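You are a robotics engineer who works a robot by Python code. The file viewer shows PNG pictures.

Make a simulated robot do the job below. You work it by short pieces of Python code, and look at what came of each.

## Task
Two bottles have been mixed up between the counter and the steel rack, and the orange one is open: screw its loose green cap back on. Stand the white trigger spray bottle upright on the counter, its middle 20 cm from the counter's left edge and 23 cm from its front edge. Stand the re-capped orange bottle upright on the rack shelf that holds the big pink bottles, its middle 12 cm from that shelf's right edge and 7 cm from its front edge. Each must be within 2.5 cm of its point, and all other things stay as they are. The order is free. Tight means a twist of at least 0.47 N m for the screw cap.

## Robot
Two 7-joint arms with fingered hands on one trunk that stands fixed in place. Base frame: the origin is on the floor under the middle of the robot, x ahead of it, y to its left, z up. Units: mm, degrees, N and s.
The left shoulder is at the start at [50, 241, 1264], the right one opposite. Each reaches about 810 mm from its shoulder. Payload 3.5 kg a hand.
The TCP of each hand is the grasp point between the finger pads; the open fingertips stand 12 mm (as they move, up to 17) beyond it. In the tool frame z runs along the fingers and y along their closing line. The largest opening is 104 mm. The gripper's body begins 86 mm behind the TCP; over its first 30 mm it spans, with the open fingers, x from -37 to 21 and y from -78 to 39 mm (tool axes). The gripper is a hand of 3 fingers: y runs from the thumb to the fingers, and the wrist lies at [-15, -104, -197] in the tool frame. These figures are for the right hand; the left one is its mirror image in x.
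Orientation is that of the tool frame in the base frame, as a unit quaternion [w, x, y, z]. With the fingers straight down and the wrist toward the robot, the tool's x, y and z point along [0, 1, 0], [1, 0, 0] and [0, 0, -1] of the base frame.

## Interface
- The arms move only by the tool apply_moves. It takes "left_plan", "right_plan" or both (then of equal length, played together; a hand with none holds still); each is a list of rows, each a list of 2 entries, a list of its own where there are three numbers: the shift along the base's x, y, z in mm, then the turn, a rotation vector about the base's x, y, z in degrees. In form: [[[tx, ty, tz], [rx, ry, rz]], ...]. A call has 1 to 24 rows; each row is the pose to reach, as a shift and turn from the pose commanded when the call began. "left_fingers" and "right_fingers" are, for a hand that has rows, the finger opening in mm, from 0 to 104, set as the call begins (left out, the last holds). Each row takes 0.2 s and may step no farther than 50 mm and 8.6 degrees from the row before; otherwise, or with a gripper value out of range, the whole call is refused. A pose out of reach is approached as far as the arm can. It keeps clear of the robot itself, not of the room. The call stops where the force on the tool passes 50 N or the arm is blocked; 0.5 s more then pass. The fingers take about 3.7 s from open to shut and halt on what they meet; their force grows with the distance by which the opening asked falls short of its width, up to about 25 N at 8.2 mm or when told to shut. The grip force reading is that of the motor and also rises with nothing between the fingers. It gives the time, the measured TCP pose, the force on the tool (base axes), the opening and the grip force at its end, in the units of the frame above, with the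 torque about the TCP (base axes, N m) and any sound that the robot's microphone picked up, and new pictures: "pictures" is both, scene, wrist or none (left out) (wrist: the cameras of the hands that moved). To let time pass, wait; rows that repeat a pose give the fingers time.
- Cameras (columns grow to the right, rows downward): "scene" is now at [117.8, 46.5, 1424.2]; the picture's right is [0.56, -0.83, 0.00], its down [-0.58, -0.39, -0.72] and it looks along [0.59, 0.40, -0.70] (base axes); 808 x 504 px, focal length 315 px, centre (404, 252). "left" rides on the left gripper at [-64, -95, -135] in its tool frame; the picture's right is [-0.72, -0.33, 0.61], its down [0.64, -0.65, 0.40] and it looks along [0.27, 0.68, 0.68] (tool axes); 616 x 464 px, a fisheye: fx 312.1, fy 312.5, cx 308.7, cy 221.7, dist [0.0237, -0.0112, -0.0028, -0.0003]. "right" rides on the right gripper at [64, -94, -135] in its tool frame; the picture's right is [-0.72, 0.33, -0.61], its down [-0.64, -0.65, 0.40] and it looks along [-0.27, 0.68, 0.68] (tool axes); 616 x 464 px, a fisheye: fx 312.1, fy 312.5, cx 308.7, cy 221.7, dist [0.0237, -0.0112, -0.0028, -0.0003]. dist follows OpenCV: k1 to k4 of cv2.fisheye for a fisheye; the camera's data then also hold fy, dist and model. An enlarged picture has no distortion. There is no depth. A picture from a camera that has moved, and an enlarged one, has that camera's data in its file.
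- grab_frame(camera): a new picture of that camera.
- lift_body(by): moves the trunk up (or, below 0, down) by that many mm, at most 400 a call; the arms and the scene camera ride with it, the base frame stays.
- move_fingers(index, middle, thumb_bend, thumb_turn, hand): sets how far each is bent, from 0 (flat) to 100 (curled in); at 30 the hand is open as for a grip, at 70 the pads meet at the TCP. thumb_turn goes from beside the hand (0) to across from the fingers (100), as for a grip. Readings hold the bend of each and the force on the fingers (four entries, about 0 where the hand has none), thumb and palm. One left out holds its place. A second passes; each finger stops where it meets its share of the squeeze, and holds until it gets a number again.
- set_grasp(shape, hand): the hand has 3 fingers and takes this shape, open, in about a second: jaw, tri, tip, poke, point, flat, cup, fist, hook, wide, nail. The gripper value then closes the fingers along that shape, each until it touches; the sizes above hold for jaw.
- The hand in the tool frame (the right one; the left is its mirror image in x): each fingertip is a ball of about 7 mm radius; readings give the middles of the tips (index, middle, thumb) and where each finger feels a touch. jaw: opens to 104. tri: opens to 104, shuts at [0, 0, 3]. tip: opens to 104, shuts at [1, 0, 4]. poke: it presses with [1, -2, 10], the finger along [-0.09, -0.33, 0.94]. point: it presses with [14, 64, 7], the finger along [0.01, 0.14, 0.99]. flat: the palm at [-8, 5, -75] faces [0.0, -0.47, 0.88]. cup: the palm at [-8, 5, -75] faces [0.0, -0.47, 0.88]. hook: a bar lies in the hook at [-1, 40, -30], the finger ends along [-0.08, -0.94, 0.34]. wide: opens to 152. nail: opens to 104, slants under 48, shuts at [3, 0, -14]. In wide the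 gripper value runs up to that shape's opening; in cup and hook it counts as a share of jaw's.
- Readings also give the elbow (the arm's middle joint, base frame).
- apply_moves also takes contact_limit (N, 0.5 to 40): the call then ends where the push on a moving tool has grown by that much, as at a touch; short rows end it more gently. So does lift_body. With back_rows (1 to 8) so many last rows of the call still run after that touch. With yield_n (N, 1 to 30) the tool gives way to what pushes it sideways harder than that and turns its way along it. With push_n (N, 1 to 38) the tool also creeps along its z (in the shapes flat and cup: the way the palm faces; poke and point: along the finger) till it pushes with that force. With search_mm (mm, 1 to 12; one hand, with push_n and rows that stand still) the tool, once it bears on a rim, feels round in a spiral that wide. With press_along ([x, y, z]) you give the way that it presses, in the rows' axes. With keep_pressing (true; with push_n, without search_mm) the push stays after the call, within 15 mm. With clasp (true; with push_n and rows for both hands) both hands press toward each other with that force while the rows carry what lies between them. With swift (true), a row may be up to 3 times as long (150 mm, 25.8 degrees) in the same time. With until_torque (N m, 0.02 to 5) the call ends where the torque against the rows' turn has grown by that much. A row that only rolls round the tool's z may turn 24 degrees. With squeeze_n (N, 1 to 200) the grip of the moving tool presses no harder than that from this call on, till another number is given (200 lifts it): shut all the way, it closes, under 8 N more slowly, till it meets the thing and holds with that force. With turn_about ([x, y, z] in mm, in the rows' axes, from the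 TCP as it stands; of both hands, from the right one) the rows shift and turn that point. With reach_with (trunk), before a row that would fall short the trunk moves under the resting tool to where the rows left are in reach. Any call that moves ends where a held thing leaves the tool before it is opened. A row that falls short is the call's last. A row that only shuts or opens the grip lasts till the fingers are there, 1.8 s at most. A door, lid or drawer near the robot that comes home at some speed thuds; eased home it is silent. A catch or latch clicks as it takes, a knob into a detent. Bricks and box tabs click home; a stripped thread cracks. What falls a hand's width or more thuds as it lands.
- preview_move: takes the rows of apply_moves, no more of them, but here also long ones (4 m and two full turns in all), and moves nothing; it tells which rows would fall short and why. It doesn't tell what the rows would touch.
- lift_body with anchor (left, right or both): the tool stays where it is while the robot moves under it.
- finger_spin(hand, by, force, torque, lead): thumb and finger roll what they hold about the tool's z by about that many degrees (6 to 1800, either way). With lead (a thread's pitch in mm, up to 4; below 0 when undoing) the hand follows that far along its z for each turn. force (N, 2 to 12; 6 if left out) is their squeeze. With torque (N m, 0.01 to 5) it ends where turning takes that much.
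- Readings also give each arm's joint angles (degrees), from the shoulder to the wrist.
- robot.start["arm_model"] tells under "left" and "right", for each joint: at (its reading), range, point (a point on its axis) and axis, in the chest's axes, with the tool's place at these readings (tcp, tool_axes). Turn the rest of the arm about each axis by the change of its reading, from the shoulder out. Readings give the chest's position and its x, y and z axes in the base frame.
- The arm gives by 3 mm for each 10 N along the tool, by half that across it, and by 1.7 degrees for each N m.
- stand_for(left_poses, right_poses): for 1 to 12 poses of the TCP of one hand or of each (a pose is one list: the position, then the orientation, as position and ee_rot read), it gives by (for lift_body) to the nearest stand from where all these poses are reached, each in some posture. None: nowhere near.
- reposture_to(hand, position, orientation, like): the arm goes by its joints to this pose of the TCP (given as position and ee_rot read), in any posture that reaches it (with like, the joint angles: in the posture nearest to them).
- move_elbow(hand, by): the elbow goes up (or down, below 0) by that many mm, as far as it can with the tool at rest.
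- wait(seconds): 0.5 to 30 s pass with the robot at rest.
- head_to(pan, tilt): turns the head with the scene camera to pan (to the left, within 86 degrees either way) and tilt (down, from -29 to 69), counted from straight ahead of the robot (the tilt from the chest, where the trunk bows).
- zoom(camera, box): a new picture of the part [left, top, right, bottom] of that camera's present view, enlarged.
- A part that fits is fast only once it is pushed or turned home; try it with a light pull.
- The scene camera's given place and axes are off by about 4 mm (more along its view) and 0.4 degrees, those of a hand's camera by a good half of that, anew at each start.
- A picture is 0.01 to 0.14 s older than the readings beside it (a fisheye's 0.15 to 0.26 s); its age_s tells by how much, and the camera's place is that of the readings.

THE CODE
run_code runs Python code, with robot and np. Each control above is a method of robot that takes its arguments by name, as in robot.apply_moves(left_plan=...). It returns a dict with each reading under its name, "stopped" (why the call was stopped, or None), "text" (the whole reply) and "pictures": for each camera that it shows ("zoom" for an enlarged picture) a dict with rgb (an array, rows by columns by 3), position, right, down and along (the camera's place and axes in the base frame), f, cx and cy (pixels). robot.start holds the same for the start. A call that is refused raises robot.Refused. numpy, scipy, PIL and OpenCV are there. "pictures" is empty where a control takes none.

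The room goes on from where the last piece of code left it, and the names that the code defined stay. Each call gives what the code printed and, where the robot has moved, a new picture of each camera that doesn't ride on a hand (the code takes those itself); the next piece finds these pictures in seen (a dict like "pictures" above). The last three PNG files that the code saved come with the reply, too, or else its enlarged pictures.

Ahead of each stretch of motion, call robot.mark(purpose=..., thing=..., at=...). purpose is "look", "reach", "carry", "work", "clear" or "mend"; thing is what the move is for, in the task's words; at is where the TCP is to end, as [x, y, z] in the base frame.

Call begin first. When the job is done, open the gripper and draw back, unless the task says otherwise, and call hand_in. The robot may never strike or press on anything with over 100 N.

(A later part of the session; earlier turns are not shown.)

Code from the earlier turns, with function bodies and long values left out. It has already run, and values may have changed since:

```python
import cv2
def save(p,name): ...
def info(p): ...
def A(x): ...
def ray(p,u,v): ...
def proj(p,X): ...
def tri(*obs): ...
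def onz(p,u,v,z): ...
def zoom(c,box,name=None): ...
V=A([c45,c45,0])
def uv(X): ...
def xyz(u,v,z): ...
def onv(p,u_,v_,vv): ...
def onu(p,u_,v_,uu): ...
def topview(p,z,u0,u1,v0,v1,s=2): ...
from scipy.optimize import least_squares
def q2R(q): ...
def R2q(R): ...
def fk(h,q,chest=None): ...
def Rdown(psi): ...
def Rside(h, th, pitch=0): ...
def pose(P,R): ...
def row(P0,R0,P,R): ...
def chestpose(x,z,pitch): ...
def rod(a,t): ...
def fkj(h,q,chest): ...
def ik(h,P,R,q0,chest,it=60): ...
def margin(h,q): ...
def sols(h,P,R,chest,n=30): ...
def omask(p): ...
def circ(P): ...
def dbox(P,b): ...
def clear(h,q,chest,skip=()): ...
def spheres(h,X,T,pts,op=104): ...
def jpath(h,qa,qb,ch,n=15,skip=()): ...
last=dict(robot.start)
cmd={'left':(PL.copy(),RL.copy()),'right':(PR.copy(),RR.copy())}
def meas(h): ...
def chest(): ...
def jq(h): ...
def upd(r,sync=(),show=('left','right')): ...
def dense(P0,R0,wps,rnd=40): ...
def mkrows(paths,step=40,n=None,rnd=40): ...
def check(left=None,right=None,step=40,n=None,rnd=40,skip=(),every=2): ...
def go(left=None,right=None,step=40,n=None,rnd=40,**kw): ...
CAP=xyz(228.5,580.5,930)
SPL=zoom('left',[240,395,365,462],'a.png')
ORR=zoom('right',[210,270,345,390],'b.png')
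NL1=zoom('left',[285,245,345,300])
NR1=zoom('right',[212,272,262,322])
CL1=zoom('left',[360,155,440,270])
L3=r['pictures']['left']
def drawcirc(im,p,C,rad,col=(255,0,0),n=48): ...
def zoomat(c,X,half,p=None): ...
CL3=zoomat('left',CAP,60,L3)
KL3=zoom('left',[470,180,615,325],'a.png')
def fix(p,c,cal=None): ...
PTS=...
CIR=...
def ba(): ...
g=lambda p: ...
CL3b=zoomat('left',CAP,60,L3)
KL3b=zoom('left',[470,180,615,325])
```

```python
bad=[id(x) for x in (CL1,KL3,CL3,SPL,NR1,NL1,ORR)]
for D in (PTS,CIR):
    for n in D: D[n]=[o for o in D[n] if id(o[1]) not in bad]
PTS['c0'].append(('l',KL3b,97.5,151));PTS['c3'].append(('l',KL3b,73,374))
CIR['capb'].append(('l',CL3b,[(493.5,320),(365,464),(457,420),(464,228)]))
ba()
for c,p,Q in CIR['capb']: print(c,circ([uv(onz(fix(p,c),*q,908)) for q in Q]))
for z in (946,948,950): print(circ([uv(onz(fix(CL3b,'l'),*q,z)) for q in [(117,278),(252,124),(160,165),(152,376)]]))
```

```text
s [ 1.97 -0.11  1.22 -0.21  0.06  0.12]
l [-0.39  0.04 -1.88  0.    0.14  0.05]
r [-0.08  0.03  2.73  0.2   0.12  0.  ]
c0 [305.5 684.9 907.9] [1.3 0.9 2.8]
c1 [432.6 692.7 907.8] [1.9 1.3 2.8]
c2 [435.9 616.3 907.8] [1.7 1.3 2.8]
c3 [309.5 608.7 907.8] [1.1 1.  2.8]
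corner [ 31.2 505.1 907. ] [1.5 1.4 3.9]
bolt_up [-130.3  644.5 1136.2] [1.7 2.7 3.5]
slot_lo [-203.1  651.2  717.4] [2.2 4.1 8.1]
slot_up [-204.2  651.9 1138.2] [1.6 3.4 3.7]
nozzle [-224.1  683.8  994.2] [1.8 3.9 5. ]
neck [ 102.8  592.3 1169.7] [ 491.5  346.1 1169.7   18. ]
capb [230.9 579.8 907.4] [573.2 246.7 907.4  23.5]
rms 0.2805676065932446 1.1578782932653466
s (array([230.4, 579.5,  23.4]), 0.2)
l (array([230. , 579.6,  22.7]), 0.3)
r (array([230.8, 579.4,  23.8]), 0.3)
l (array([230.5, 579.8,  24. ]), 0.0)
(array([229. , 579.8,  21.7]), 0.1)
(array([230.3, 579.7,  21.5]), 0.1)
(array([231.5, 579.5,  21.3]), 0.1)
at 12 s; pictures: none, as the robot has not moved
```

```python
Rg=Rdown(95);Pg=xyz(230.6,579.7,935)-Rg@A([1.8,0.4,0])
r=go([(Pg,Rg)],n=4,left_fingers=62)
def hold(h,n=1,**kw):
    hs=[h] if isinstance(h,str) else h
    r=robot.apply_moves(**{x+'_plan':[[[0,0,0],[0,0,0]]]*n for x in hs},**kw);return upd(r,show=hs)
r=hold('left',1,left_fingers=0,pictures='wrist')
L4=r['pictures']['left'];CL4=zoomat('left',xyz(230.6,579.7,930),90,L4)
save(np.hstack([np.pad(L4['rgb'],((0,152),(0,0),(0,0))),CL4['rgb']]),'w.png')
```

```text
t 13.1 {'stopped': None, "left joints allow a turn about the tool's z of": [110.0, -20.0]} chest [31.3, 0.8, 1266.1]
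left [574.8 247.4 935.1] uv [231.5 581.4 935.1] err [0.  0.8 0.1] [-0.   0.1 -0.2] q [  92.   12. -116.   53.   79.  -94.  138.] elbow [350.0, 279.4, 1235.5]
     {'wrist_force': [-0.6, 0.9, -1.0], 'torque': [0.0, 0.01, -0.02], 'finger_gap': 61.6, 'finger_force': 0.2, 'shape': 'jaw', 'bend': [46.0, 46.0, 46.0, 99.0], 'finger forces': [0.0, 0.0, 0.0, 0.1, 0.0, 0.1], 'fingertips': [[-5.5, 37.9, 4.5], [11.2, 38.0, 3.9], [-0.1, -39.0, 2.8]]}
t 14.8 {'stopped': None, "left joints allow a turn about the tool's z of": [110.0, -20.0]} chest [31.4, 0.9, 1266.1]
left [574.8 247.6 935. ] uv [231.4 581.5 935. ] err [0. 1. 0.] [-0.   0.1 -0.2] q [  92.   12. -116.   53.   79.  -94.  138.] elbow [348.2, 281.1, 1235.6]
     {'wrist_force': [0.4, -0.1, -0.2], 'mean force': [0.13, -0.06, -0.02], 'torque': [0.02, 0.03, -0.03], 'finger_gap': 36.4, 'finger_force': 25.3, 'shape': 'jaw', 'bend': [57.0, 56.0, 55.0, 100.0], 'finger forces': [13.3, 8.4, 0.1, 0.1, 22.6, 0.0], 'fingertips': [[-6.5, 24.4, 3.8], [11.9, 26.5, 3.7], [-0.6, -27.9, 2.7]], 'touch': [[-3.6, 20.9, 3.7], [10.2, 22.2, 4.3], [-0.4, -23.8, 2.7]]}
at 15 s; pictures: scene, w.png
```

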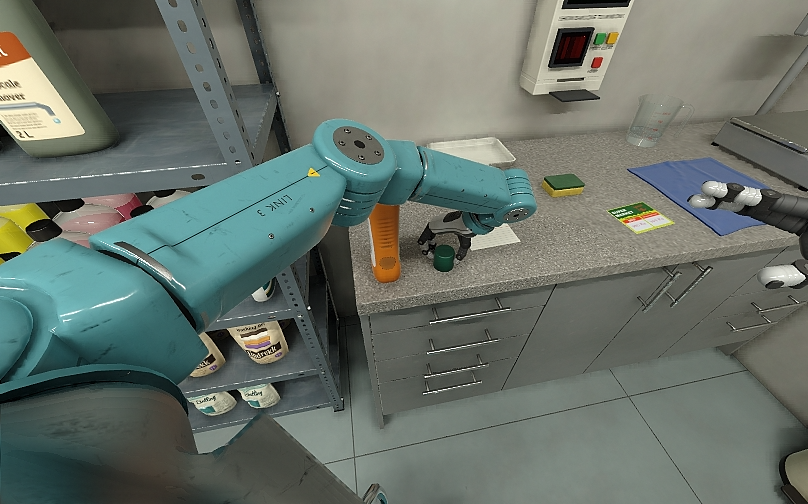

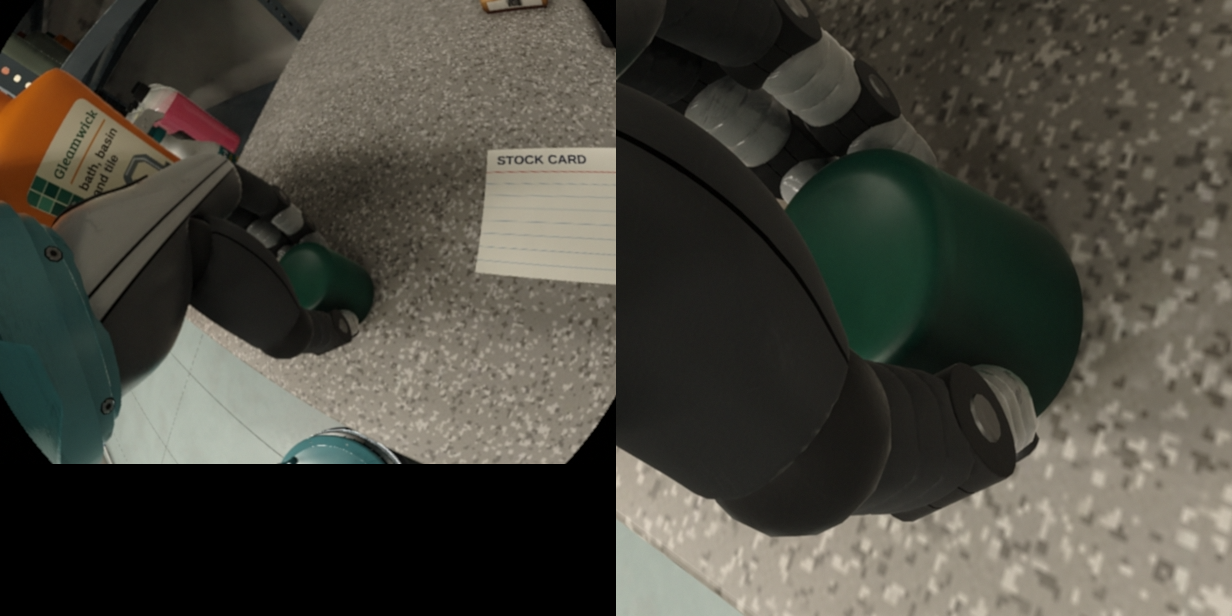

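```python
L4f=fix(L4,'l');c=omask(L4)
Pp=A([uv(onu(L4f,x,y,108)) for x,y in c[::6]]);print(Pp[Pp[:,1]>610][:,1:].tolist())
print('cap in tool from tips',circ(last['left_fingertips']))
PL_,RL_=meas('left')
cb=circ([onz(fix(CL4,'l'),x-616,y,907.5) for x,y in [(1083,315),(1066,255),(1074,365),(1045,408),(1045,230)]]);print(cb,RL_.T@(A([*cb[0][:2],907.5])-PL_))
NECK=xyz(102.8,592.3,1169.7)
for by,C in ((-120,chestpose(45,1146,7)),(-160,chestpose(58,1106,9)),(-200,chestpose(72,1066,11))):
    for th in (-72,-80):
        q,e,pts=ik('right',A([*NECK[:2],1045]),Rside('right',th),[90,-5,-70,60,-40,20,-140],C);print(by,th,q.round(),round(e))
Lw=[(xyz(228,581,1215),Rdown(60)),(xyz(170,586,1235),Rdown(50)),(xyz(104,592,1230),Rdown(45))]
check(Lw,rnd=60)
```

```text
[[641.5, 1122.3], [637.3, 1124.9], [633.2, 1127.6], [627.9, 1129.4], [623.1, 1130.6], [618.3, 1131.8], [613.8, 1134.3], [614.6, 1093.5], [619.7, 1093.2], [624.4, 1093.6], [629.9, 1092.8], [633.5, 1089.6], [634.0, 1084.4], [633.9, 1078.8], [633.1, 1072.7], [632.9, 1067.1], [632.8, 1061.5], [632.0, 1055.5], [631.8, 1049.9], [631.6, 1044.2], [631.5, 1038.5], [630.6, 1032.4], [630.4, 1026.6], [630.2, 1020.8], [629.9, 1014.9], [629.0, 1008.6], [628.8, 1002.6], [632.0, 998.5], [633.1, 1003.0], [634.0, 1009.4], [634.2, 1015.4], [635.0, 1021.7], [636.3, 1027.2], [635.8, 1032.6], [636.6, 1038.8], [637.4, 1044.9], [637.6, 1050.6], [638.7, 1056.0], [639.5, 1062.1], [640.3, 1068.1], [640.4, 1073.8], [641.7, 1080.3], [641.8, 1086.0], [643.1, 1092.6], [642.6, 1097.9], [642.7, 1103.7], [642.7, 1109.6], [642.8, 1115.4], [642.3, 1120.9]]
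cap in tool from tips (array([ 5.7, -0.7, 27.9]), 0.0)
(array([572. , 244.5,  22.5]), 0.2) [ 2.99535631 -2.85635139 27.50580116]
-120 -72 [  71.  -23.  -63.   40.  -51.   24. -172.] 4
-120 -80 [  72.  -23.  -60.   37.  -52.   34. -172.] 22
-160 -72 [  79.  -19.  -71.   49.  -50.   18. -161.] 0
-160 -80 [  81.  -23.  -67.   37.  -41.   32. -172.] 8
-200 -72 [  89.  -16.  -78.   57.  -49.   11. -148.] 0
-200 -80 [  86.  -22.  -66.   42.  -46.   30. -163.] 0
rows 13 every row is in reach
left fingertips at the last pose, as now bent (base frame): [[514.0, 359.0, 1226.0], [502.0, 372.0, 1226.0], [472.0, 325.0, 1227.0]]
  left 0 [232. 581. 950.] [  94.   14. -116.   57.   79.  -94.  138.] 0 (22, 'finger', 'counter')
  left 2 [ 231.  581. 1016.] [ 103.   19. -116.   69.   78.  -97.  133.] 0 (50, 'finger', 'orange')
  left 4 [ 230.  581. 1089.] [ 112.   23. -114.   77.   79.  -99.  125.] 0 (57, 'finger', 'orange')
  left 6 [ 229.  581. 1162.] [ 119.   26. -111.   80.   80. -100.  113.] 0 (67, 'finger', 'orange')
  left 8 [ 203.  583. 1216.] [ 126.   33. -109.   86.   80. -100.  102.] 0 (74, 'finger', 'neck')
  left 10 [ 138.  589. 1231.] [ 132.   48. -109.  100.   79.  -99.   93.] 0 (55, 'finger', 'neck')
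  left 12 [ 104.  592. 1230.] [ 134.   55. -109.  106.   77.  -98.   89.] 0 (53, 'finger', 'neck')
at 15 s; pictures: scene
```

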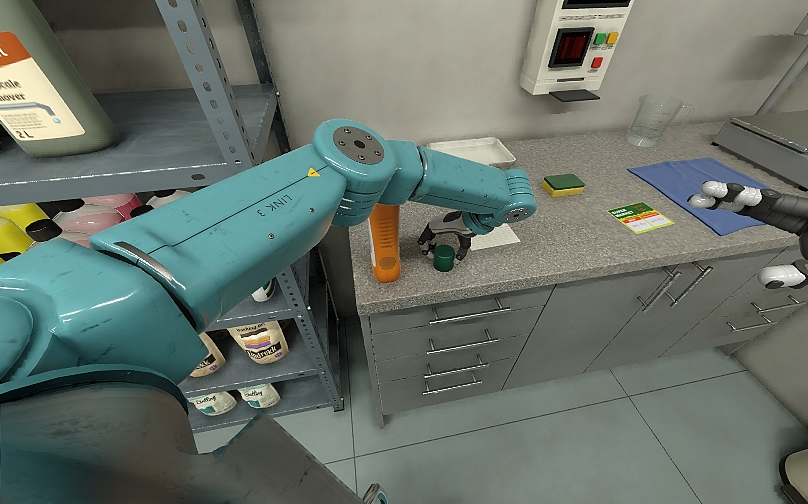

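```python
robot.mark(purpose='carry',thing='green cap',at=[491,346,1185])
Lw=[(xyz(229,581,1215),Rdown(60)),(xyz(170,586,1230),Rdown(50)),(xyz(104,592,1226),Rdown(45))]
r=go(Lw,rnd=60,step=36)
if not r['stopped'] and r['left_finger_gap']>30:
    robot.mark(purpose='reach',thing='orange bottle',at=[491,346,1030])
    r=upd(robot.lift_body(by=-190,anchor='left'))
    print(r['chest axes'],r['trunk travel left (down, up)'])
    cmd['right']=meas('right')
    L5=robot.grab_frame(camera='left')['pictures']['left'];R5=robot.grab_frame(camera='right')['pictures']['right']
    save(np.hstack([L5['rgb'],R5['rgb']]),'w.png')
```

```text
t 18.1 {'stopped': None, "left joints allow a turn about the tool's z of": [160.0, -90.0]} chest [31.5, 0.8, 1266.1]
left [ 490.3  344.5 1227.5] uv [ 103.1  590.3 1227.5] err [-1.8 -0.6  1.5] [ 0.1  0.1 -0. ] q [ 135.   55. -111.  107.   78.  -97.   89.] elbow [206.0, 471.6, 1384.2]
     {'wrist_force': [-0.3, -0.2, 0.0], 'torque': [-0.02, 0.0, 0.01], 'finger_gap': 35.0, 'finger_force': 25.0, 'shape': 'jaw', 'bend': [57.0, 56.0, 55.0, 100.0], 'finger forces': [14.2, 9.6, 0.0, 0.0, 24.4, 0.1], 'fingertips': [[-6.5, 24.4, 3.8], [11.9, 26.5, 3.7], [-0.6, -27.9, 2.7]], 'touch': [[-3.7, 20.9, 4.3], [10.6, 21.3, 3.5], [1.0, -22.8, 2.3]]}
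t 21.4 {'stopped': None} chest [92.4, -0.8, 1075.7]
left [ 490.7  342.6 1227.8] uv [ 104.7  589.2 1227.8] err [-1.4 -2.5  1.8] [ 0.  0. -0.] q [ 164.   45. -103.   86.   90. -116.   72.] elbow [238.1, 437.6, 1264.8]
     {'wrist_force': [-0.4, 0.9, 0.2], 'torque': [-0.06, -0.03, 0.04], 'finger_gap': 35.0, 'finger_force': 25.1, 'shape': 'jaw', 'bend': [57.0, 56.0, 55.0, 100.0], 'finger forces': [14.6, 9.5, 0.1, 0.1, 24.5, 0.1], 'fingertips': [[-6.5, 24.4, 3.8], [11.9, 26.5, 3.7], [-0.6, -27.9, 2.7]], 'touch': [[-4.0, 21.2, 3.5], [10.0, 22.1, 3.8], [0.0, -22.6, 3.2]]}
right [ 469.5  -81.3 1049.4] uv [ 389.5  274.5 1049.4] err [  -0.5   -1.3 -190.6] [-0.   0.2  0.1] q [  45.   45.  -19.  121.  -71.   44. -127.] elbow [244.0, -447.3, 892.4]
     {'wrist_force': [0.2, -1.3, -0.2], 'torque': [0.02, -0.04, -0.01], 'finger_gap': 103.7, 'finger_force': 0.1, 'shape': 'jaw', 'bend': [30.0, 30.0, 30.0, 97.0], 'finger forces': [0.0, 0.0, 0.1, 0.1, 0.1, 0.0], 'fingertips': [[6.0, 57.3, 3.5], [-10.9, 58.9, 5.2], [-0.2, -57.6, 1.7]]}
[[0.967, 0.0, -0.2548], [0.0, 1.0, 0.0], [0.2548, 0.0, 0.967]] [-170.0, 584.0]
at 21 s; pictures: scene, w.png
```

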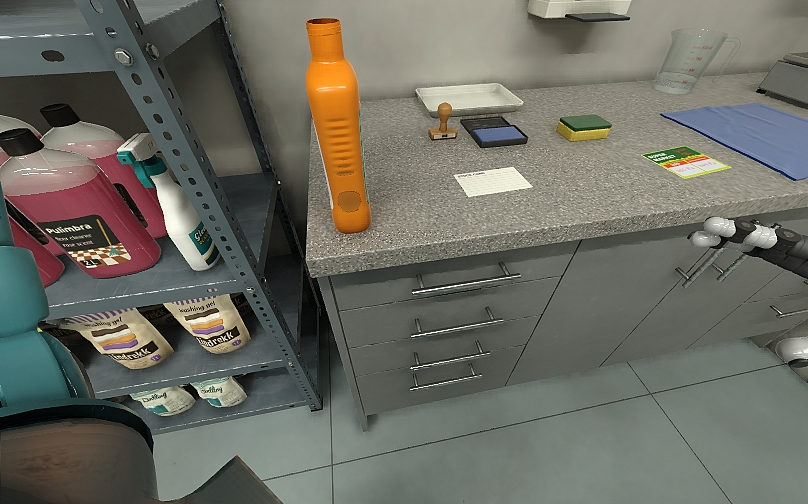

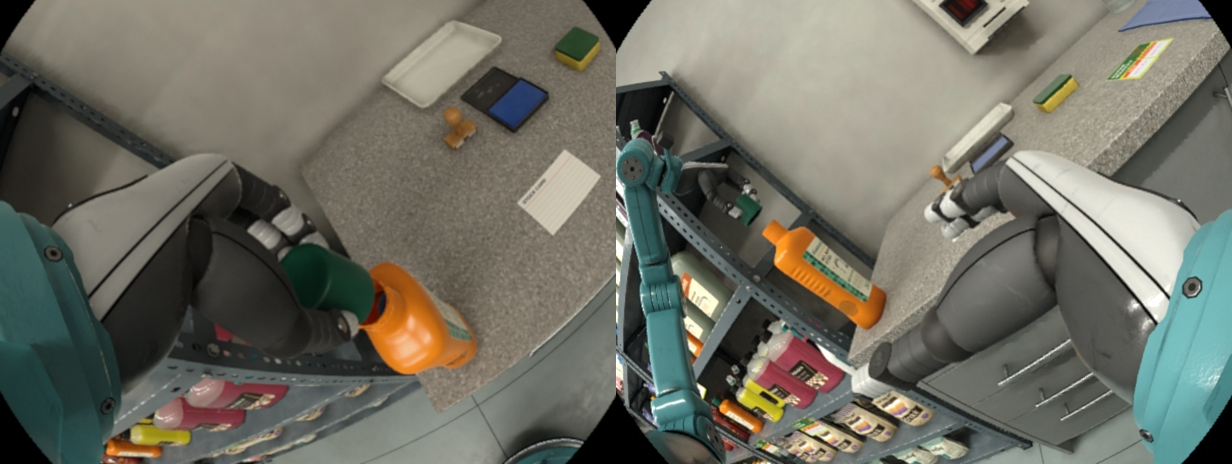

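```python
robot.mark(purpose='look',thing='orange bottle',at=[491,346,1226])
r=robot.head_to(pan=45,tilt=15);upd(r,show=[])
S1=r['pictures']['scene']
for th in (-78,-84,-90):
    Rg=Rside('right',th);Pg=A([*NECK[:2],1028])-Rg[:,2]*4
    print(th);check(right=[(Pg-Rg[:,2]*100-V*8,Rg),(Pg-Rg[:,2]*55,Rg),(Pg,Rg)],every=4,skip=('orange',))
P=A([*NECK[:2],1185.])
print(robot.preview_move(left_plan=[row(*cmd['left'],P,Rdown(p)) for p in range(45,-121,-15)])['text'])
print(robot.preview_move(left_plan=[row(*cmd['left'],P,Rdown(p)) for p in range(45,121,5)])['text'])
q=jq('left')
for p in range(45,-121,-15):
    q,e,pts=ik('left',P,Rdown(p),q,chest());print(p,q.round(),round(e),clear('left',q,chest(),('neck','orange')))
```

```text
t 22.7 {'stopped': None} chest [92.2, -0.8, 1075.9]
-78
rows 14 every row is in reach
right fingertips at the last pose, as now bent (base frame): [[541.0, 377.0, 1034.0], [541.0, 379.0, 1017.0], [443.0, 313.0, 1027.0]]
  right 0 [ 382.  287. 1048.] [  47.   43.  -22.  120.  -73.   43. -126.] 0 (200, 'finger', 'counter')
  right 4 [ 306.  404. 1040.] [  61.   22.  -40.  106.  -87.   40. -123.] 0 (123, 'finger', 'counter')
  right 8 [ 227.  527. 1031.] [  70.   -3.  -46.   75.  -84.   40. -139.] 0 (82, 'wrist', 'counter')
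  right 12 [ 118.  589. 1028.] [  74.  -23.  -49.   54.  -85.   34. -147.] 0 (64, 'fore', 'counter')
  right 13 [ 107.  592. 1028.] [  76.  -23.  -52.   53.  -82.   32. -147.] 0 (63, 'fore', 'counter')
-84
rows 14 every row is in reach
right fingertips at the last pose, as now bent (base frame): [[537.0, 382.0, 1034.0], [537.0, 384.0, 1017.0], [447.0, 308.0, 1027.0]]
  right 0 [ 382.  287. 1048.] [  47.   43.  -22.  120.  -73.   44. -126.] 0 (200, 'finger', 'counter')
  right 4 [ 308.  408. 1040.] [  62.   20.  -40.  102.  -82.   43. -128.] 0 (122, 'finger', 'counter')
  right 8 [ 230.  535. 1031.] [  73.   -7.  -43.   64.  -76.   48. -150.] 0 (76, 'wrist', 'counter')
  right 12 [ 118.  591. 1028.] [  84.  -23.  -59.   41.  -54.   38. -166.] 0 (55, 'fore', 'counter')
  right 13 [ 107.  592. 1028.] [  86.  -23.  -65.   41.  -45.   35. -168.] 0 (55, 'fore', 'counter')
-90
rows 14 right hand would fall short: row 11, 12, 13, 14 (row 11: joint 2, 7 at its end (1 is at the shoulder); short by 32.0 mm and 1.0 degrees; the last pose is in reach with the trunk moved by -150.0 mm; with reach_with the robot looks for a place from which the rows are in reach)
right fingertips at the last pose, as now bent (base frame): [[533.0, 387.0, 1034.0], [533.0, 388.0, 1017.0], [451.0, 303.0, 1027.0]]
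  right 0 [ 382.  288. 1048.] [  47.   42.  -22.  120.  -72.   44. -127.] 0 (200, 'finger', 'counter')
  right 4 [ 309.  412. 1040.] [  63.   19.  -39.   98.  -78.   46. -132.] 0 (121, 'finger', 'counter')
  right 8 [ 232.  542. 1031.] [  78.  -12.  -40.   51.  -70.   56. -159.] 0 (72, 'wrist', 'counter')
  right 12 [ 118.  592. 1028.] [  89.  -23.  -66.   36.  -40.   43. -172.] 14 (57, 'fore', 'counter')
  right 13 [ 107.  592. 1028.] [  89.  -23.  -68.   37.  -37.   41. -172.] 15 (57, 'fore', 'counter')
left hand would fall short: row 11, 12 (row 11: joint 5, 6 at its end (1 is at the shoulder); short by 2.0 mm and 4.0 degrees; the last pose is in reach with the trunk moved by 100.0 mm; with reach_with the robot looks for a place from which the rows are in reach)
left fingertips at the last pose, as now bent (base frame): [[473.0, 327.0, 1182.0], [486.0, 318.0, 1182.0], [504.0, 370.0, 1183.0]]
left hand would fall short: row 7, 8, 9, 10, 11, 12, 13, 14, 15, 16 (row 7: joint 1, 6 at its end (1 is at the shoulder); short by 1.0 mm and 4.0 degrees; another posture of the arm reaches the last pose; with reach_with the robot looks for a place from which the rows are in reach)
left fingertips at the last pose, as now bent (base frame): [[483.0, 370.0, 1182.0], [469.0, 363.0, 1182.0], [504.0, 321.0, 1183.0]]
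45 [ 161.   51. -104.   96.   89. -113.   78.] 0 (101, 'upper', 'post')
30 [ 161.   55. -101.   98.   90. -107.   64.] 0 (98, 'upper', 'post')
15 [ 160.   59.  -99.   97.   93. -102.   49.] 0 (91, 'fore', 'post')
0 [158.  62. -96.  95.  98. -97.  34.] 0 (79, 'fore', 'post')
-15 [156.  63. -94.  92. 105. -94.  18.] 0 (65, 'fore', 'post')
-30 [153.  63. -92.  86. 112. -94.   1.] 0 (47, 'fore', 'post')
-45 [150.  61. -90.  79. 119. -96. -15.] 0 (31, 'fore', 'post')
-60 [ 147.   58.  -89.   71.  126. -101.  -31.] 0 (24, 'fore', 'post')
-75 [ 144.   54.  -88.   62.  131. -108.  -46.] 0 (22, 'fore', 'post')
-90 [ 146.   48.  -96.   53.  139. -115.  -63.] 0 (34, 'fore', 'post')
-105 [ 159.   39. -136.   49.  164. -115.  -89.] 10 (55, 'fore', 'post')
-120 [ 161.   39. -139.   56.  164. -115. -101.] 37 (66, 'fore', 'post')
at 23 s; pictures: scene
```

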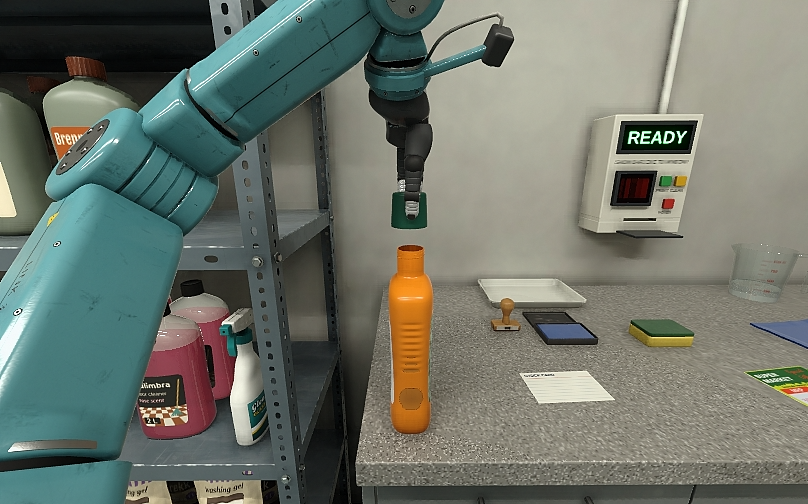

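```python
SP1=zoom('scene',[190,298,300,458],'a.png')
Rg=Rside('right',-78);PgR=A([*NECK[:2],1027])-Rg[:,2]*4
robot.mark(purpose='reach',thing='orange bottle',at=PgR.round().tolist())
def go(left=None,right=None,step=40,n=None,rnd=40,settle=0,**kw):
    paths={h:w for h,w in(('left',left),('right',right)) if w}
    rows,poses=mkrows(paths,step,n,rnd)
    for k in rows: rows[k]+=[rows[k][-1]]*settle
    r=robot.apply_moves(**rows,**kw)
    for h in poses: cmd[h]=poses[h][-1]
    return upd(r,sync=list(paths) if r['stopped'] else (),show=list(paths))
r=go(right=[(PgR-Rg[:,2]*105-V*8,Rg),(PgR-Rg[:,2]*62,Rg)],step=36,pictures='wrist')
R6=r['pictures']['right'];save(R6,'w.png')
```

```text
t 25.8 {'stopped': None, "right joints allow a turn about the tool's z of": [60.0, -10.0]} chest [92.2, -0.8, 1075.8]
right [ 527.8  292.7 1027.2] uv [ 166.2  580.2 1027.2] err [0.3 1.9 0.2] [ 0.  -0.5  0.1] q [  80.  -13.  -58.   56.  -65.   32. -154.] elbow [377.2, -150.6, 966.0]
     {'wrist_force': [0.5, 1.4, -0.3], 'torque': [0.01, 0.02, -0.01], 'finger_gap': 103.7, 'finger_force': 0.1, 'shape': 'jaw', 'bend': [30.0, 30.0, 30.0, 97.0], 'finger forces': [0.0, 0.0, 0.0, 0.1, 0.0, 0.0], 'fingertips': [[6.0, 57.3, 3.5], [-10.9, 58.9, 5.2], [-0.2, -57.6, 1.7]]}
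at 26 s; pictures: scene, a.png, w.png
```

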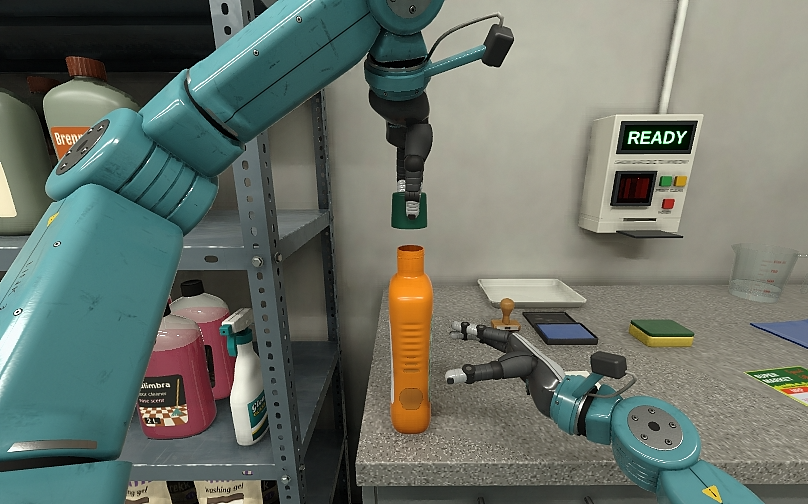

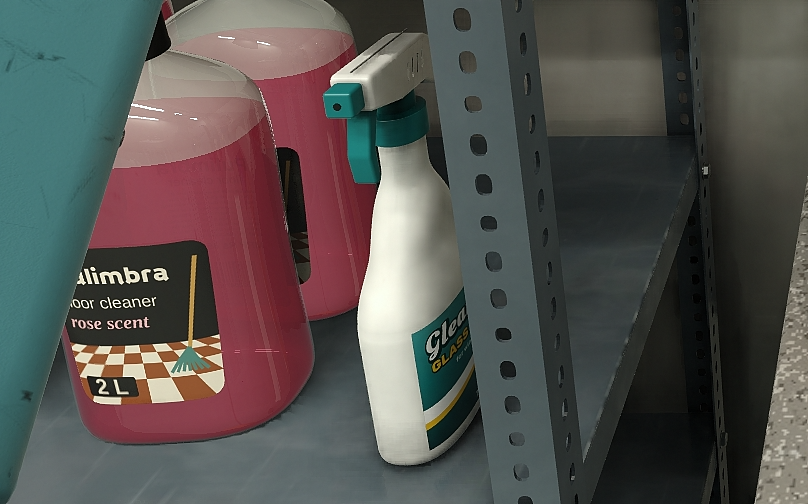

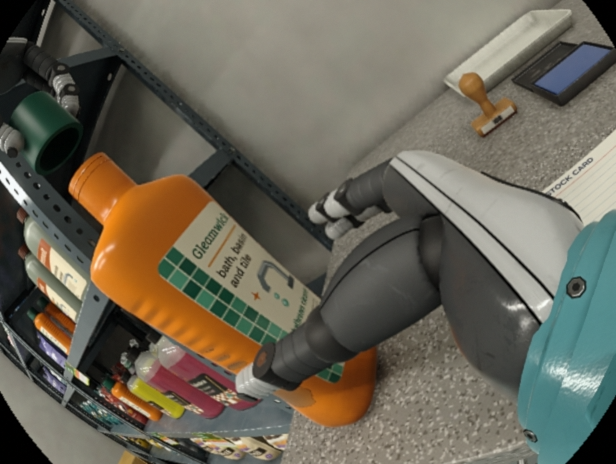

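```python
r=upd(robot.set_grasp(shape='wide',hand='right'),show=['right'])
r=go(right=[(PgR,Rg)],n=5,right_fingers=116,pictures='wrist')
save(r['pictures']['right'],'w.png')
P_,R_=meas('right');print([uv(P_+R_@A(t)) for t in r['right_fingertips']])
```

```text
t 26.7 {'stopped': None} chest [92.3, -0.8, 1075.8]
right [ 528.1  292.3 1027.1] uv [ 166.7  580.1 1027.1] err [0.6 1.5 0.1] [ 0.  -0.5  0.1] q [  80.  -13.  -58.   56.  -65.   32. -154.] elbow [381.2, -147.1, 962.8]
     {'wrist_force': [-0.2, 0.3, 0.2], 'torque': [0.01, 0.01, 0.02], 'finger_gap': 149.1, 'finger_force': 0.1, 'shape': 'wide', 'bend': [14.0, 17.0, 0.0, 100.0], 'finger forces': [0.1, 0.0, 0.1, 0.0, 0.1, 0.1], 'fingertips': [[6.0, 82.7, -13.3], [-10.8, 80.8, -11.9], [1.9, -82.6, -13.2]]}
t 28.2 {'stopped': None, "right joints allow a turn about the tool's z of": [50.0, -10.0]} chest [92.6, -0.8, 1075.4]
right [ 493.5  343.1 1026.5] uv [ 106.3  591.6 1026.5] err [-0.2  0.3 -0.5] [ 0.1 -0.4  0.2] q [  86.  -18.  -71.   53.  -49.   21. -159.] elbow [376.7, -123.7, 986.7]
     {'wrist_force': [0.1, -0.2, -1.4], 'torque': [-0.01, -0.02, 0.01], 'finger_gap': 116.0, 'finger_force': 0.1, 'shape': 'wide', 'bend': [27.0, 27.0, 12.0, 98.0], 'finger forces': [0.1, 0.0, 0.1, 0.0, 0.0, 0.1], 'fingertips': [[5.8, 65.1, -0.7], [-11.0, 65.4, 0.6], [0.1, -66.5, -1.4]]}
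[array([ 120.4,  655.1, 1032.7]), array([ 119.2,  655.8, 1015.9]), array([  94.1,  526.2, 1026.2])]
at 28 s; pictures: scene, w.png
```

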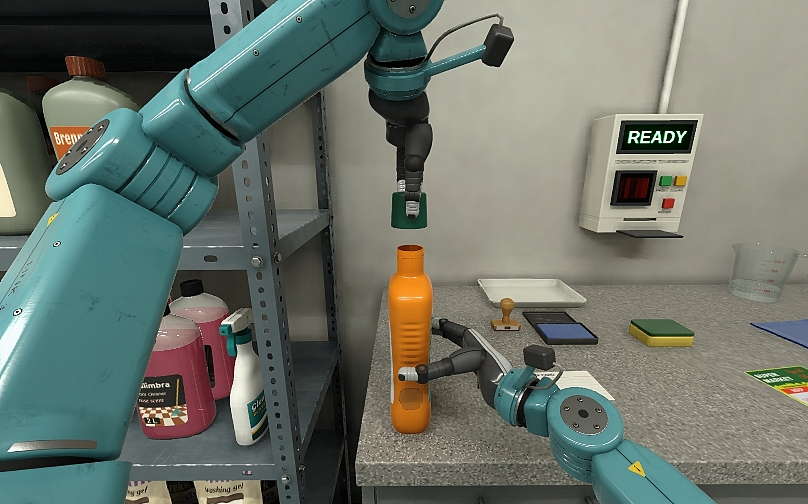

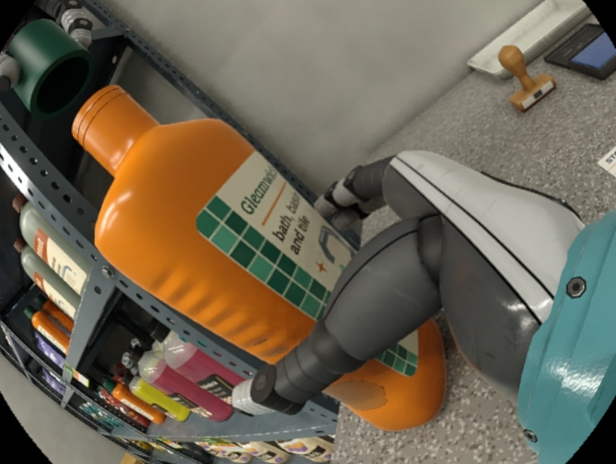

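```python
r=hold('right',1,right_fingers=0,pictures='wrist')
P_,R_=meas('right');print([uv(P_+R_@A(t)) for t in r['right_fingertips']])
R7=r['pictures']['right']
NS=zoom('scene',[365,180,455,285],'a.png');NR=zoom('right',[0,10,170,190],'b.png');NL=zoom('left',[275,225,440,385],'c.png')
```

```text
t 30.1 {'stopped': None, "right joints allow a turn about the tool's z of": [50.0, -10.0]} chest [92.4, -0.7, 1075.5]
right [ 493.3  342.9 1026.5] uv [ 106.3  591.3 1026.5] err [-0.4  0.1 -0.5] [-0.  -0.4  0.2] q [  86.  -18.  -71.   53.  -49.   22. -159.] elbow [376.7, -123.7, 986.7]
     {'wrist_force': [-0.8, -0.4, 0.5], 'mean force': [-0.06, 0.14, 0.03], 'torque': [-0.02, 0.08, 0.07], 'finger_gap': 83.7, 'finger_force': 24.4, 'shape': 'wide', 'bend': [38.0, 38.0, 39.0, 98.0], 'finger forces': [15.7, 8.4, 0.0, 0.1, 24.1, 0.0], 'fingertips': [[6.0, 48.5, 5.3], [-10.6, 47.4, 4.3], [-0.2, -49.9, 3.1]], 'touch': [[6.2, 45.7, 1.5], [-11.0, 43.8, 2.1], [-0.2, -44.1, 1.3]]}
[array([ 111. ,  639.8, 1032.7]), array([ 111.8,  638.6, 1016.1]), array([  93.1,  543.1, 1026. ])]
at 30 s; pictures: scene, a.png, b.png, c.png
```

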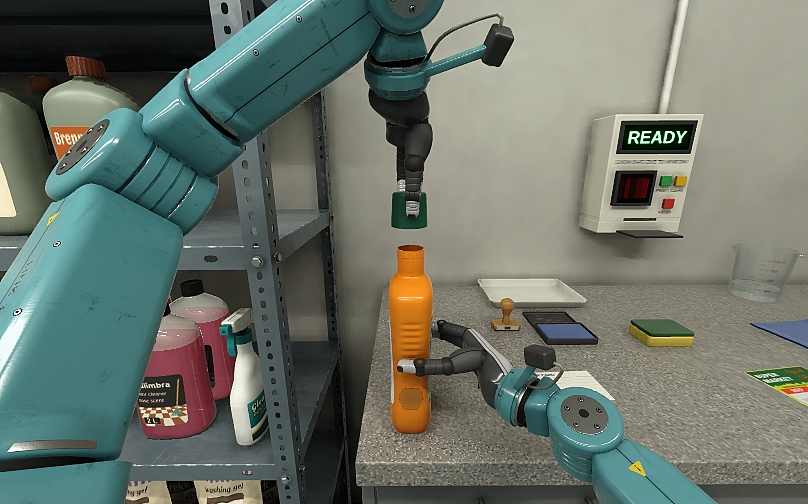

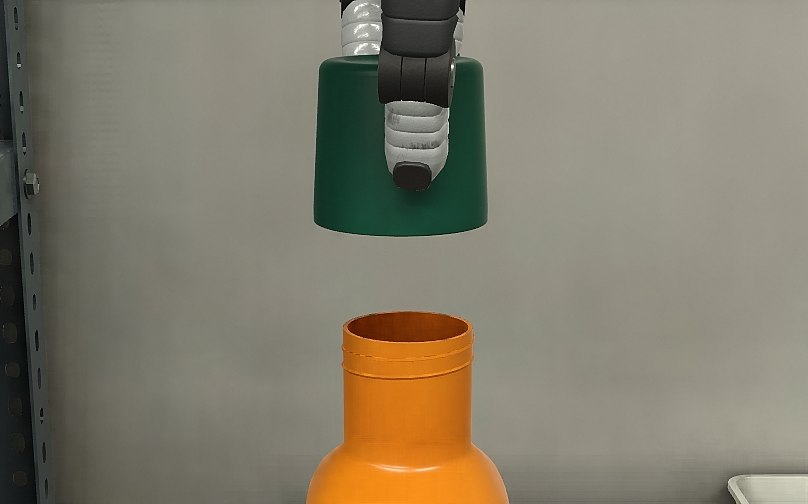

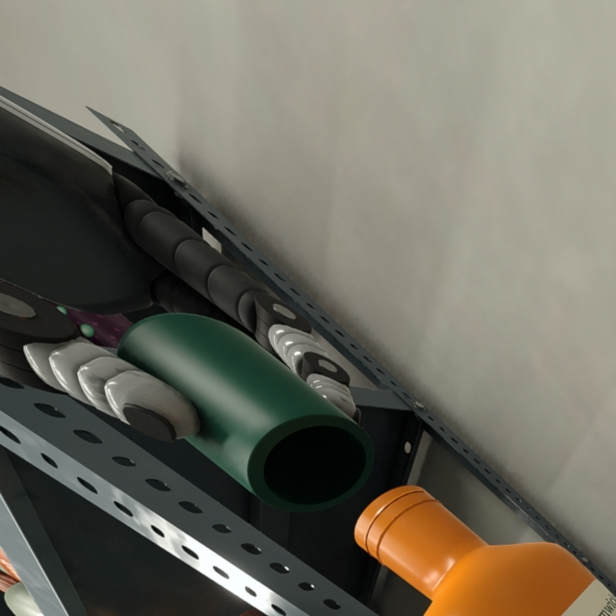

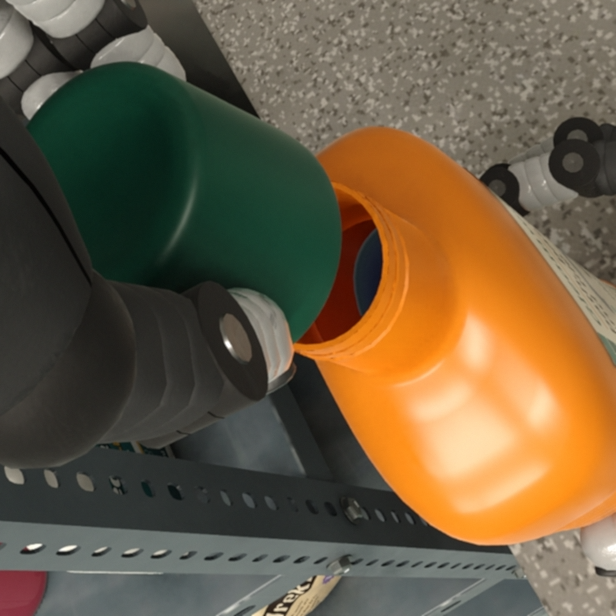

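```python
def fitcirc3(obs,C0,rad=None):
    a=np.linspace(0,2*np.pi,2000)
    def res(x):
        r_=rad or x[3];E=x[:3]+r_*np.stack([np.cos(a),np.sin(a),0*a],1);R=[]
        for c,p,Q in obs:
            pf=fix(p,c)
            for q in Q:
                o,d=ray(pf,*q);j=np.linalg.norm(np.cross(E-o,d),axis=1).argmin();t=A([-np.sin(a[j]),np.cos(a[j]),0]);nn=np.cross(t,d);nn/=np.linalg.norm(nn);R.append((E[j]-o)@nn)
        return R
    s=least_squares(res,C0);return s.x,s.fun.round(1)
oc=[('s',NS,[(313.5,219),(488,217),(401,237)]),('r',NR,[(247,470),(374,453),(320,415),(303,512)]),('l',NL,[(341,240),(335,192),(315,157),(333,285),(312,325)])]
on=[('s',NS,[(342.5,326),(474,325),(408,310.5),(408,343.5)]),('r',NR,[(355,533),(375,500),(412,486)]),('l',NL,[(335,183),(372,204),(391,258),(372,318),(315,353)])]
Cc,e=fitcirc3(oc,[489,345,1200,23.3]);print('cap',uv(Cc[:3]),Cc[3],e)
Cn,e=fitcirc3(on,[*NECK,18]);print('neck',uv(Cn[:3]),Cn[3],e)
for i,j in ((0,1),(0,2),(1,2)):
    a,_=fitcirc3([oc[i],oc[j]],Cc,23.3);b,_=fitcirc3([on[i],on[j]],Cn,17.9);print(i,j,uv(a[:3]),uv(b[:3]),uv(b[:3]-a[:3]))
print('inner',circ([uv(onz(fix(NR,'r'),*q,Cc[2])) for q in [(263,468),(366,457),(322,426),(308,503)]]))
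P_,R_=meas('left');print('TCP',uv(P_),'cap in tool',R_.T@(Cc[:3]-P_))
print('lateral top/bottom',uv(onv(fix(NS,'s'),401,67,590)),uv(onv(fix(NS,'s'),400.8,218,590)),uv(onv(fix(NS,'s'),408.2,326,592)),uv(onv(fix(NS,'s'),407.5,440,592)))
```

```text
cap [ 101.2  588.7 1202. ] 23.591405825895077 [ 0.4 -0.3  0.6 -0.1 -0.1 -0.4  0.7 -0.1  0.  -0.1 -0.  -0. ]
neck [ 103.2  590.9 1171.4] 18.26752577011572 [ 0.2 -0.3 -0.1  0.1  0.3 -0.3 -0.5 -0.4  0.2  0.1 -0.1 -0. ]
0 1 [ 101.3  588.6 1201.9] [ 103.2  590.9 1171.6] [  1.9   2.3 -30.4]
0 2 [ 101.1  588.6 1201.6] [ 103.3  590.6 1171.3] [  2.2   2.  -30.2]
1 2 [ 101.7  588.7 1202.2] [ 103.7  590.6 1171.5] [  2.1   1.8 -30.7]
inner (array([102.3, 589. ,  19. ]), 0.4)
TCP [ 103.6  590.2 1227.9] cap in tool [ 2.38100329 -1.48946039 25.90849502]
lateral top/bottom [ 100.7  590.  1242. ] [ 100.8  590.  1201.7] [ 102.9  592.  1171.1] [ 102.9  592.  1137.8]
at 30 s; pictures: none, as the robot has not moved
```

```python
capT=R_.T@(Cc[:3]-P_);NECK=Cn[:3].copy()
cmd['left']=meas('left')
def cappose(psi,zb,off=None):
    R=Rdown(psi);return A([NECK[0],NECK[1],zb])-R@(capT if off is None else off),R
robot.mark(purpose='carry',thing='green cap',at=cappose(52,NECK[2]-10)[0].round().tolist())
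r=go([cappose(52,NECK[2]+3)],n=4,settle=1)
P_,R_=meas('left');print('cap-neck',uv(P_+R_@capT-NECK))
NS=zoom('scene',[375,205,445,285],'a.png');NR=zoom('right',[15,45,160,185],'b.png')
```

```text
t 31.2 {'stopped': None, "left joints allow a turn about the tool's z of": [140.0, -10.0]} chest [92.2, -0.8, 1076.1]
left [ 494.2  345.2 1200.7] uv [ 105.4  593.5 1200.7] err [0.6 0.7 0.4] [0.3 0.  0.1] q [ 163.   46. -107.   91.   90. -116.   82.] elbow [239.4, 440.4, 1261.9]
     {'wrist_force': [1.1, -0.7, 0.1], 'torque': [0.02, -0.01, -0.04], 'finger_gap': 35.6, 'finger_force': 24.6, 'shape': 'jaw', 'bend': [57.0, 56.0, 55.0, 100.0], 'finger forces': [15.1, 10.2, 0.0, 0.1, 24.7, 0.0], 'fingertips': [[-6.5, 24.4, 3.8], [11.6, 26.2, 4.2], [-0.9, -27.7, 3.4]], 'touch': [[-4.6, 21.3, 3.9], [9.4, 21.6, 3.4], [0.4, -23.5, 3.1]]}
cap-neck [-0.1  1.   3.4]
at 31 s; pictures: scene, a.png, b.png
```

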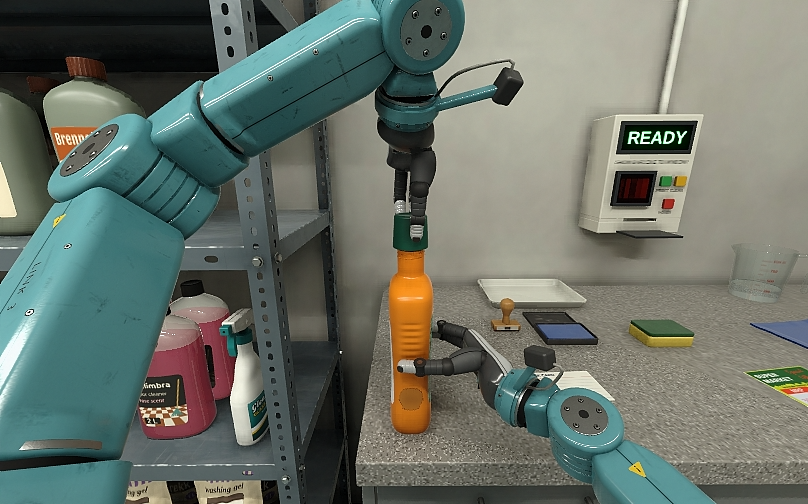

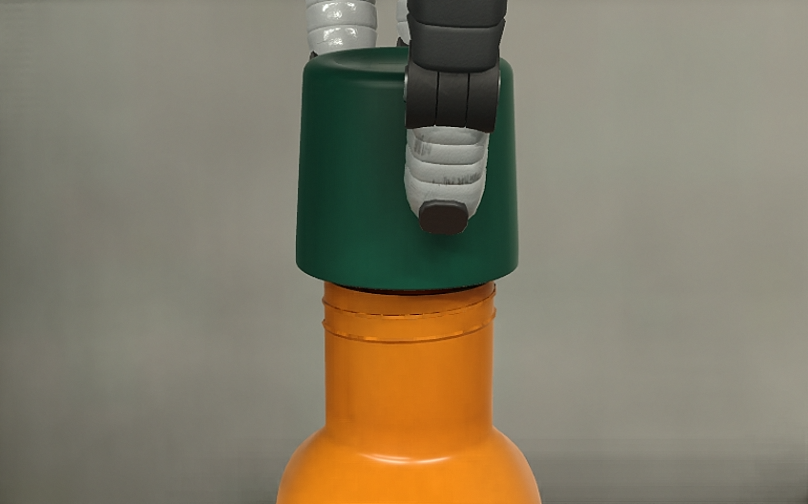

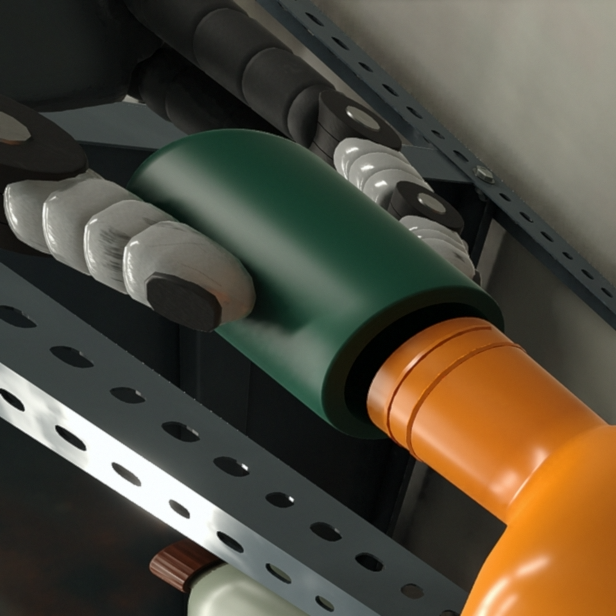

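```python
C2,e=fitcirc3([('s',NS,[(296,264),(518.5,263),(407,290)]),('r',NR,[(321,398),(365,438),(503,318),(450,285),(345,336)])],[*NECK[:2],1175,23.4]);print(uv(C2[:3]-NECK),C2[3],e)
d=NECK-C2[:3];d[2]=0
d=np.clip(d,-1.2,1.2)
P0,R0_=cmd['left']
r=go([(P0+d+A([0,0,-2]),R0_),(P0+d+A([0,0,-42]),R0_)],n=12,rnd=0,contact_limit=5)
P_,R_=meas('left');print('cap-neck',uv(P_+R_@capT-NECK),'right',r['right_wrist_force'],r['right_torque'])
NS=zoom('scene',[375,215,445,295],'a.png');NR=zoom('right',[15,45,170,215],'b.png')
```

```text
[-0.1 -0.5  4. ] 23.89336452721272 [ 0.9 -0.6  1.2  0.3  1.1  0.1 -0.3 -0.5]
t 34.0 {'stopped': "stopped in row 11 (left hand): the force on the tool changed by as much as was asked; the commanded pose now lies on the row's line, as far along as the tool got", "left joints allow a turn about the tool's z of": [150.0, -30.0], 'stopped in row 11 (left hand)': "the force on the tool changed by as much as was asked; the commanded pose now lies on the row's line, as far along as the tool got"} chest [92.3, -0.8, 1075.7]
left [ 494.7  345.4 1166.3] uv [ 105.6  594.  1166.3] err [0. 0. 0.] [0. 0. 0.] q [ 162.   49. -109.   98.   90. -113.   86.] elbow [238.2, 449.7, 1248.6]
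     {'wrist_force': [-0.1, 1.0, 1.5], 'torque': [-0.03, 0.04, -0.02], 'finger_gap': 35.7, 'finger_force': 25.2, 'shape': 'jaw', 'bend': [57.0, 56.0, 55.0, 100.0], 'finger forces': [15.4, 10.4, 0.0, 0.0, 23.7, 0.0], 'fingertips': [[-6.5, 24.4, 3.8], [9.0, 25.9, 4.5], [0.2, -27.8, 2.7]], 'touch': [[-5.6, 20.9, 4.7], [7.9, 21.7, 4.6], [0.6, -24.1, 3.0]]}
cap-neck [  0.1   1.5 -31. ] right [0.7, 0.6, 0.3] [0.04, 0.0, 0.04]
at 34 s; pictures: scene, a.png, b.png
```

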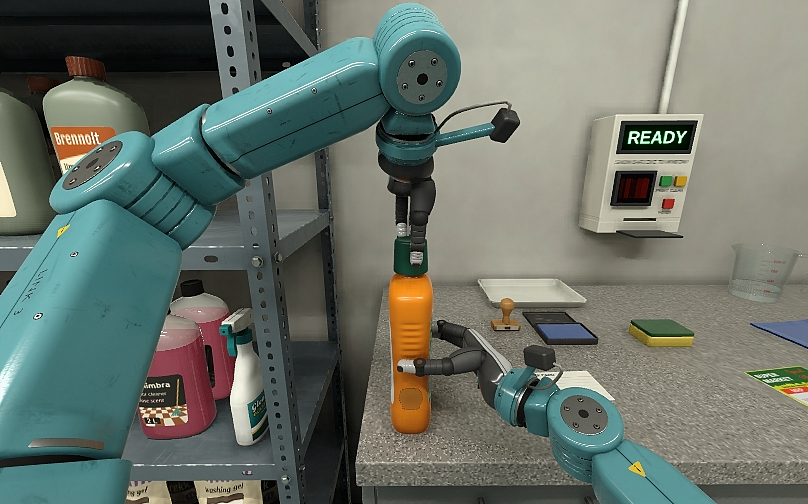

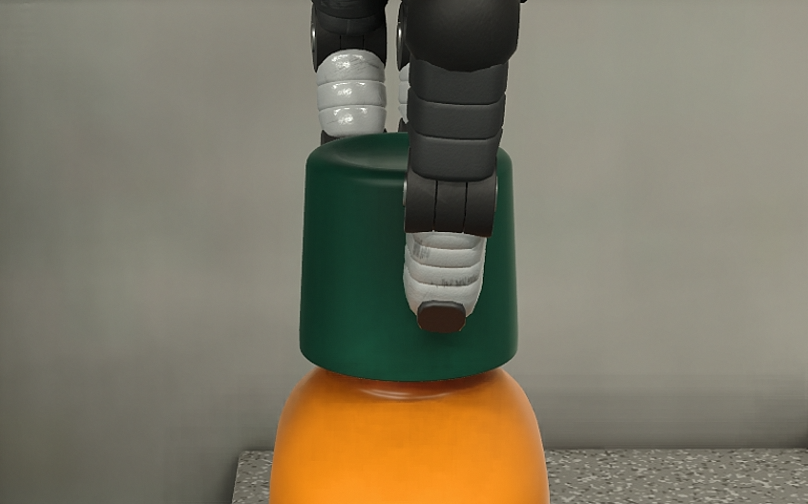

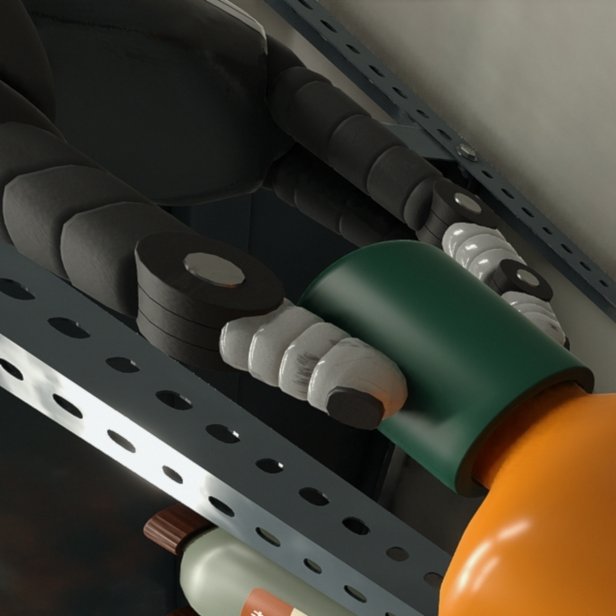

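```python
capT=A([2.2,-1.2,25.9])
def yaw(R): return float(np.degrees(np.arctan2(R[1,1],R[0,1])))
def twist(deg,per,tq,push=4,tail=0):
    P,R=meas('left');off=R@A([capT[0],capT[1],0]);n=int(np.ceil(deg/per))
    rows=[[[0,0,0],[0,0,-deg*(i+1)/n]] for i in range(n)];rows+=[rows[-1]]*tail
    kw=dict(push_n=push) if push else {}
    r=robot.apply_moves(left_plan=rows,turn_about=off.tolist(),until_torque=tq,**kw);upd(r,sync=['left'])
    P,R=meas('left');print('yaw',round(yaw(R),1),'tilt',R[:2,2].round(3),'cap-neck',uv(P+R@capT-NECK));return r
robot.mark(purpose='work',thing='green cap',at=[493,345,1163])
r=twist(110,8.5,0.3)
NS=zoom('scene',[365,215,455,305],'a.png');NR=zoom('right',[15,45,170,215],'b.png')
```

```text
t 37.0 {'stopped': None, "left joints allow a turn about the tool's z of": [40.0, -140.0]} chest [92.1, -0.9, 1075.7]
left [ 490.3  343.3 1165.2] uv [ 103.9  589.4 1165.2] err [0. 0. 0.] [0. 0. 0.] q [143.  61. -86.  78. 123. -98. -27.] elbow [245.0, 490.9, 1176.5]
     {'wrist_force': [0.1, -0.2, 0.6], 'torque': [0.03, 0.0, 0.05], 'finger_gap': 35.7, 'finger_force': 25.3, 'shape': 'jaw', 'bend': [57.0, 56.0, 55.0, 100.0], 'finger forces': [15.1, 10.0, 0.0, 0.0, 23.8, 0.0], 'fingertips': [[-6.5, 24.4, 3.8], [10.3, 26.1, 4.2], [-2.3, -29.4, 2.7]], 'touch': [[-3.8, 20.4, 4.1], [8.6, 20.5, 4.8], [-0.7, -23.5, 2.5]]}
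right [ 493.1  343.  1026.6] uv [ 106.1  591.2 1026.6] err [-0.6  0.2 -0.4] [ 0.1 -0.4 -0. ] q [  86.  -18.  -71.   53.  -49.   21. -159.] elbow [377.5, -119.8, 990.3]
     {'wrist_force': [1.1, -0.7, -0.6], 'torque': [0.03, 0.01, -0.04], 'finger_gap': 82.5, 'finger_force': 24.7, 'shape': 'wide', 'bend': [38.0, 39.0, 40.0, 98.0], 'finger forces': [17.4, 8.4, 0.1, 0.0, 25.8, 0.1], 'fingertips': [[6.0, 48.5, 5.3], [-10.6, 47.4, 4.3], [0.2, -50.6, 2.3]], 'touch': [[6.2, 44.4, 2.3], [-11.0, 44.2, 1.5], [-0.4, -45.4, 1.6]]}
yaw -57.8 tilt [0.004 0.001] cap-neck [  0.1   1.1 -32.1]
at 37 s; pictures: scene, a.png, b.png
```

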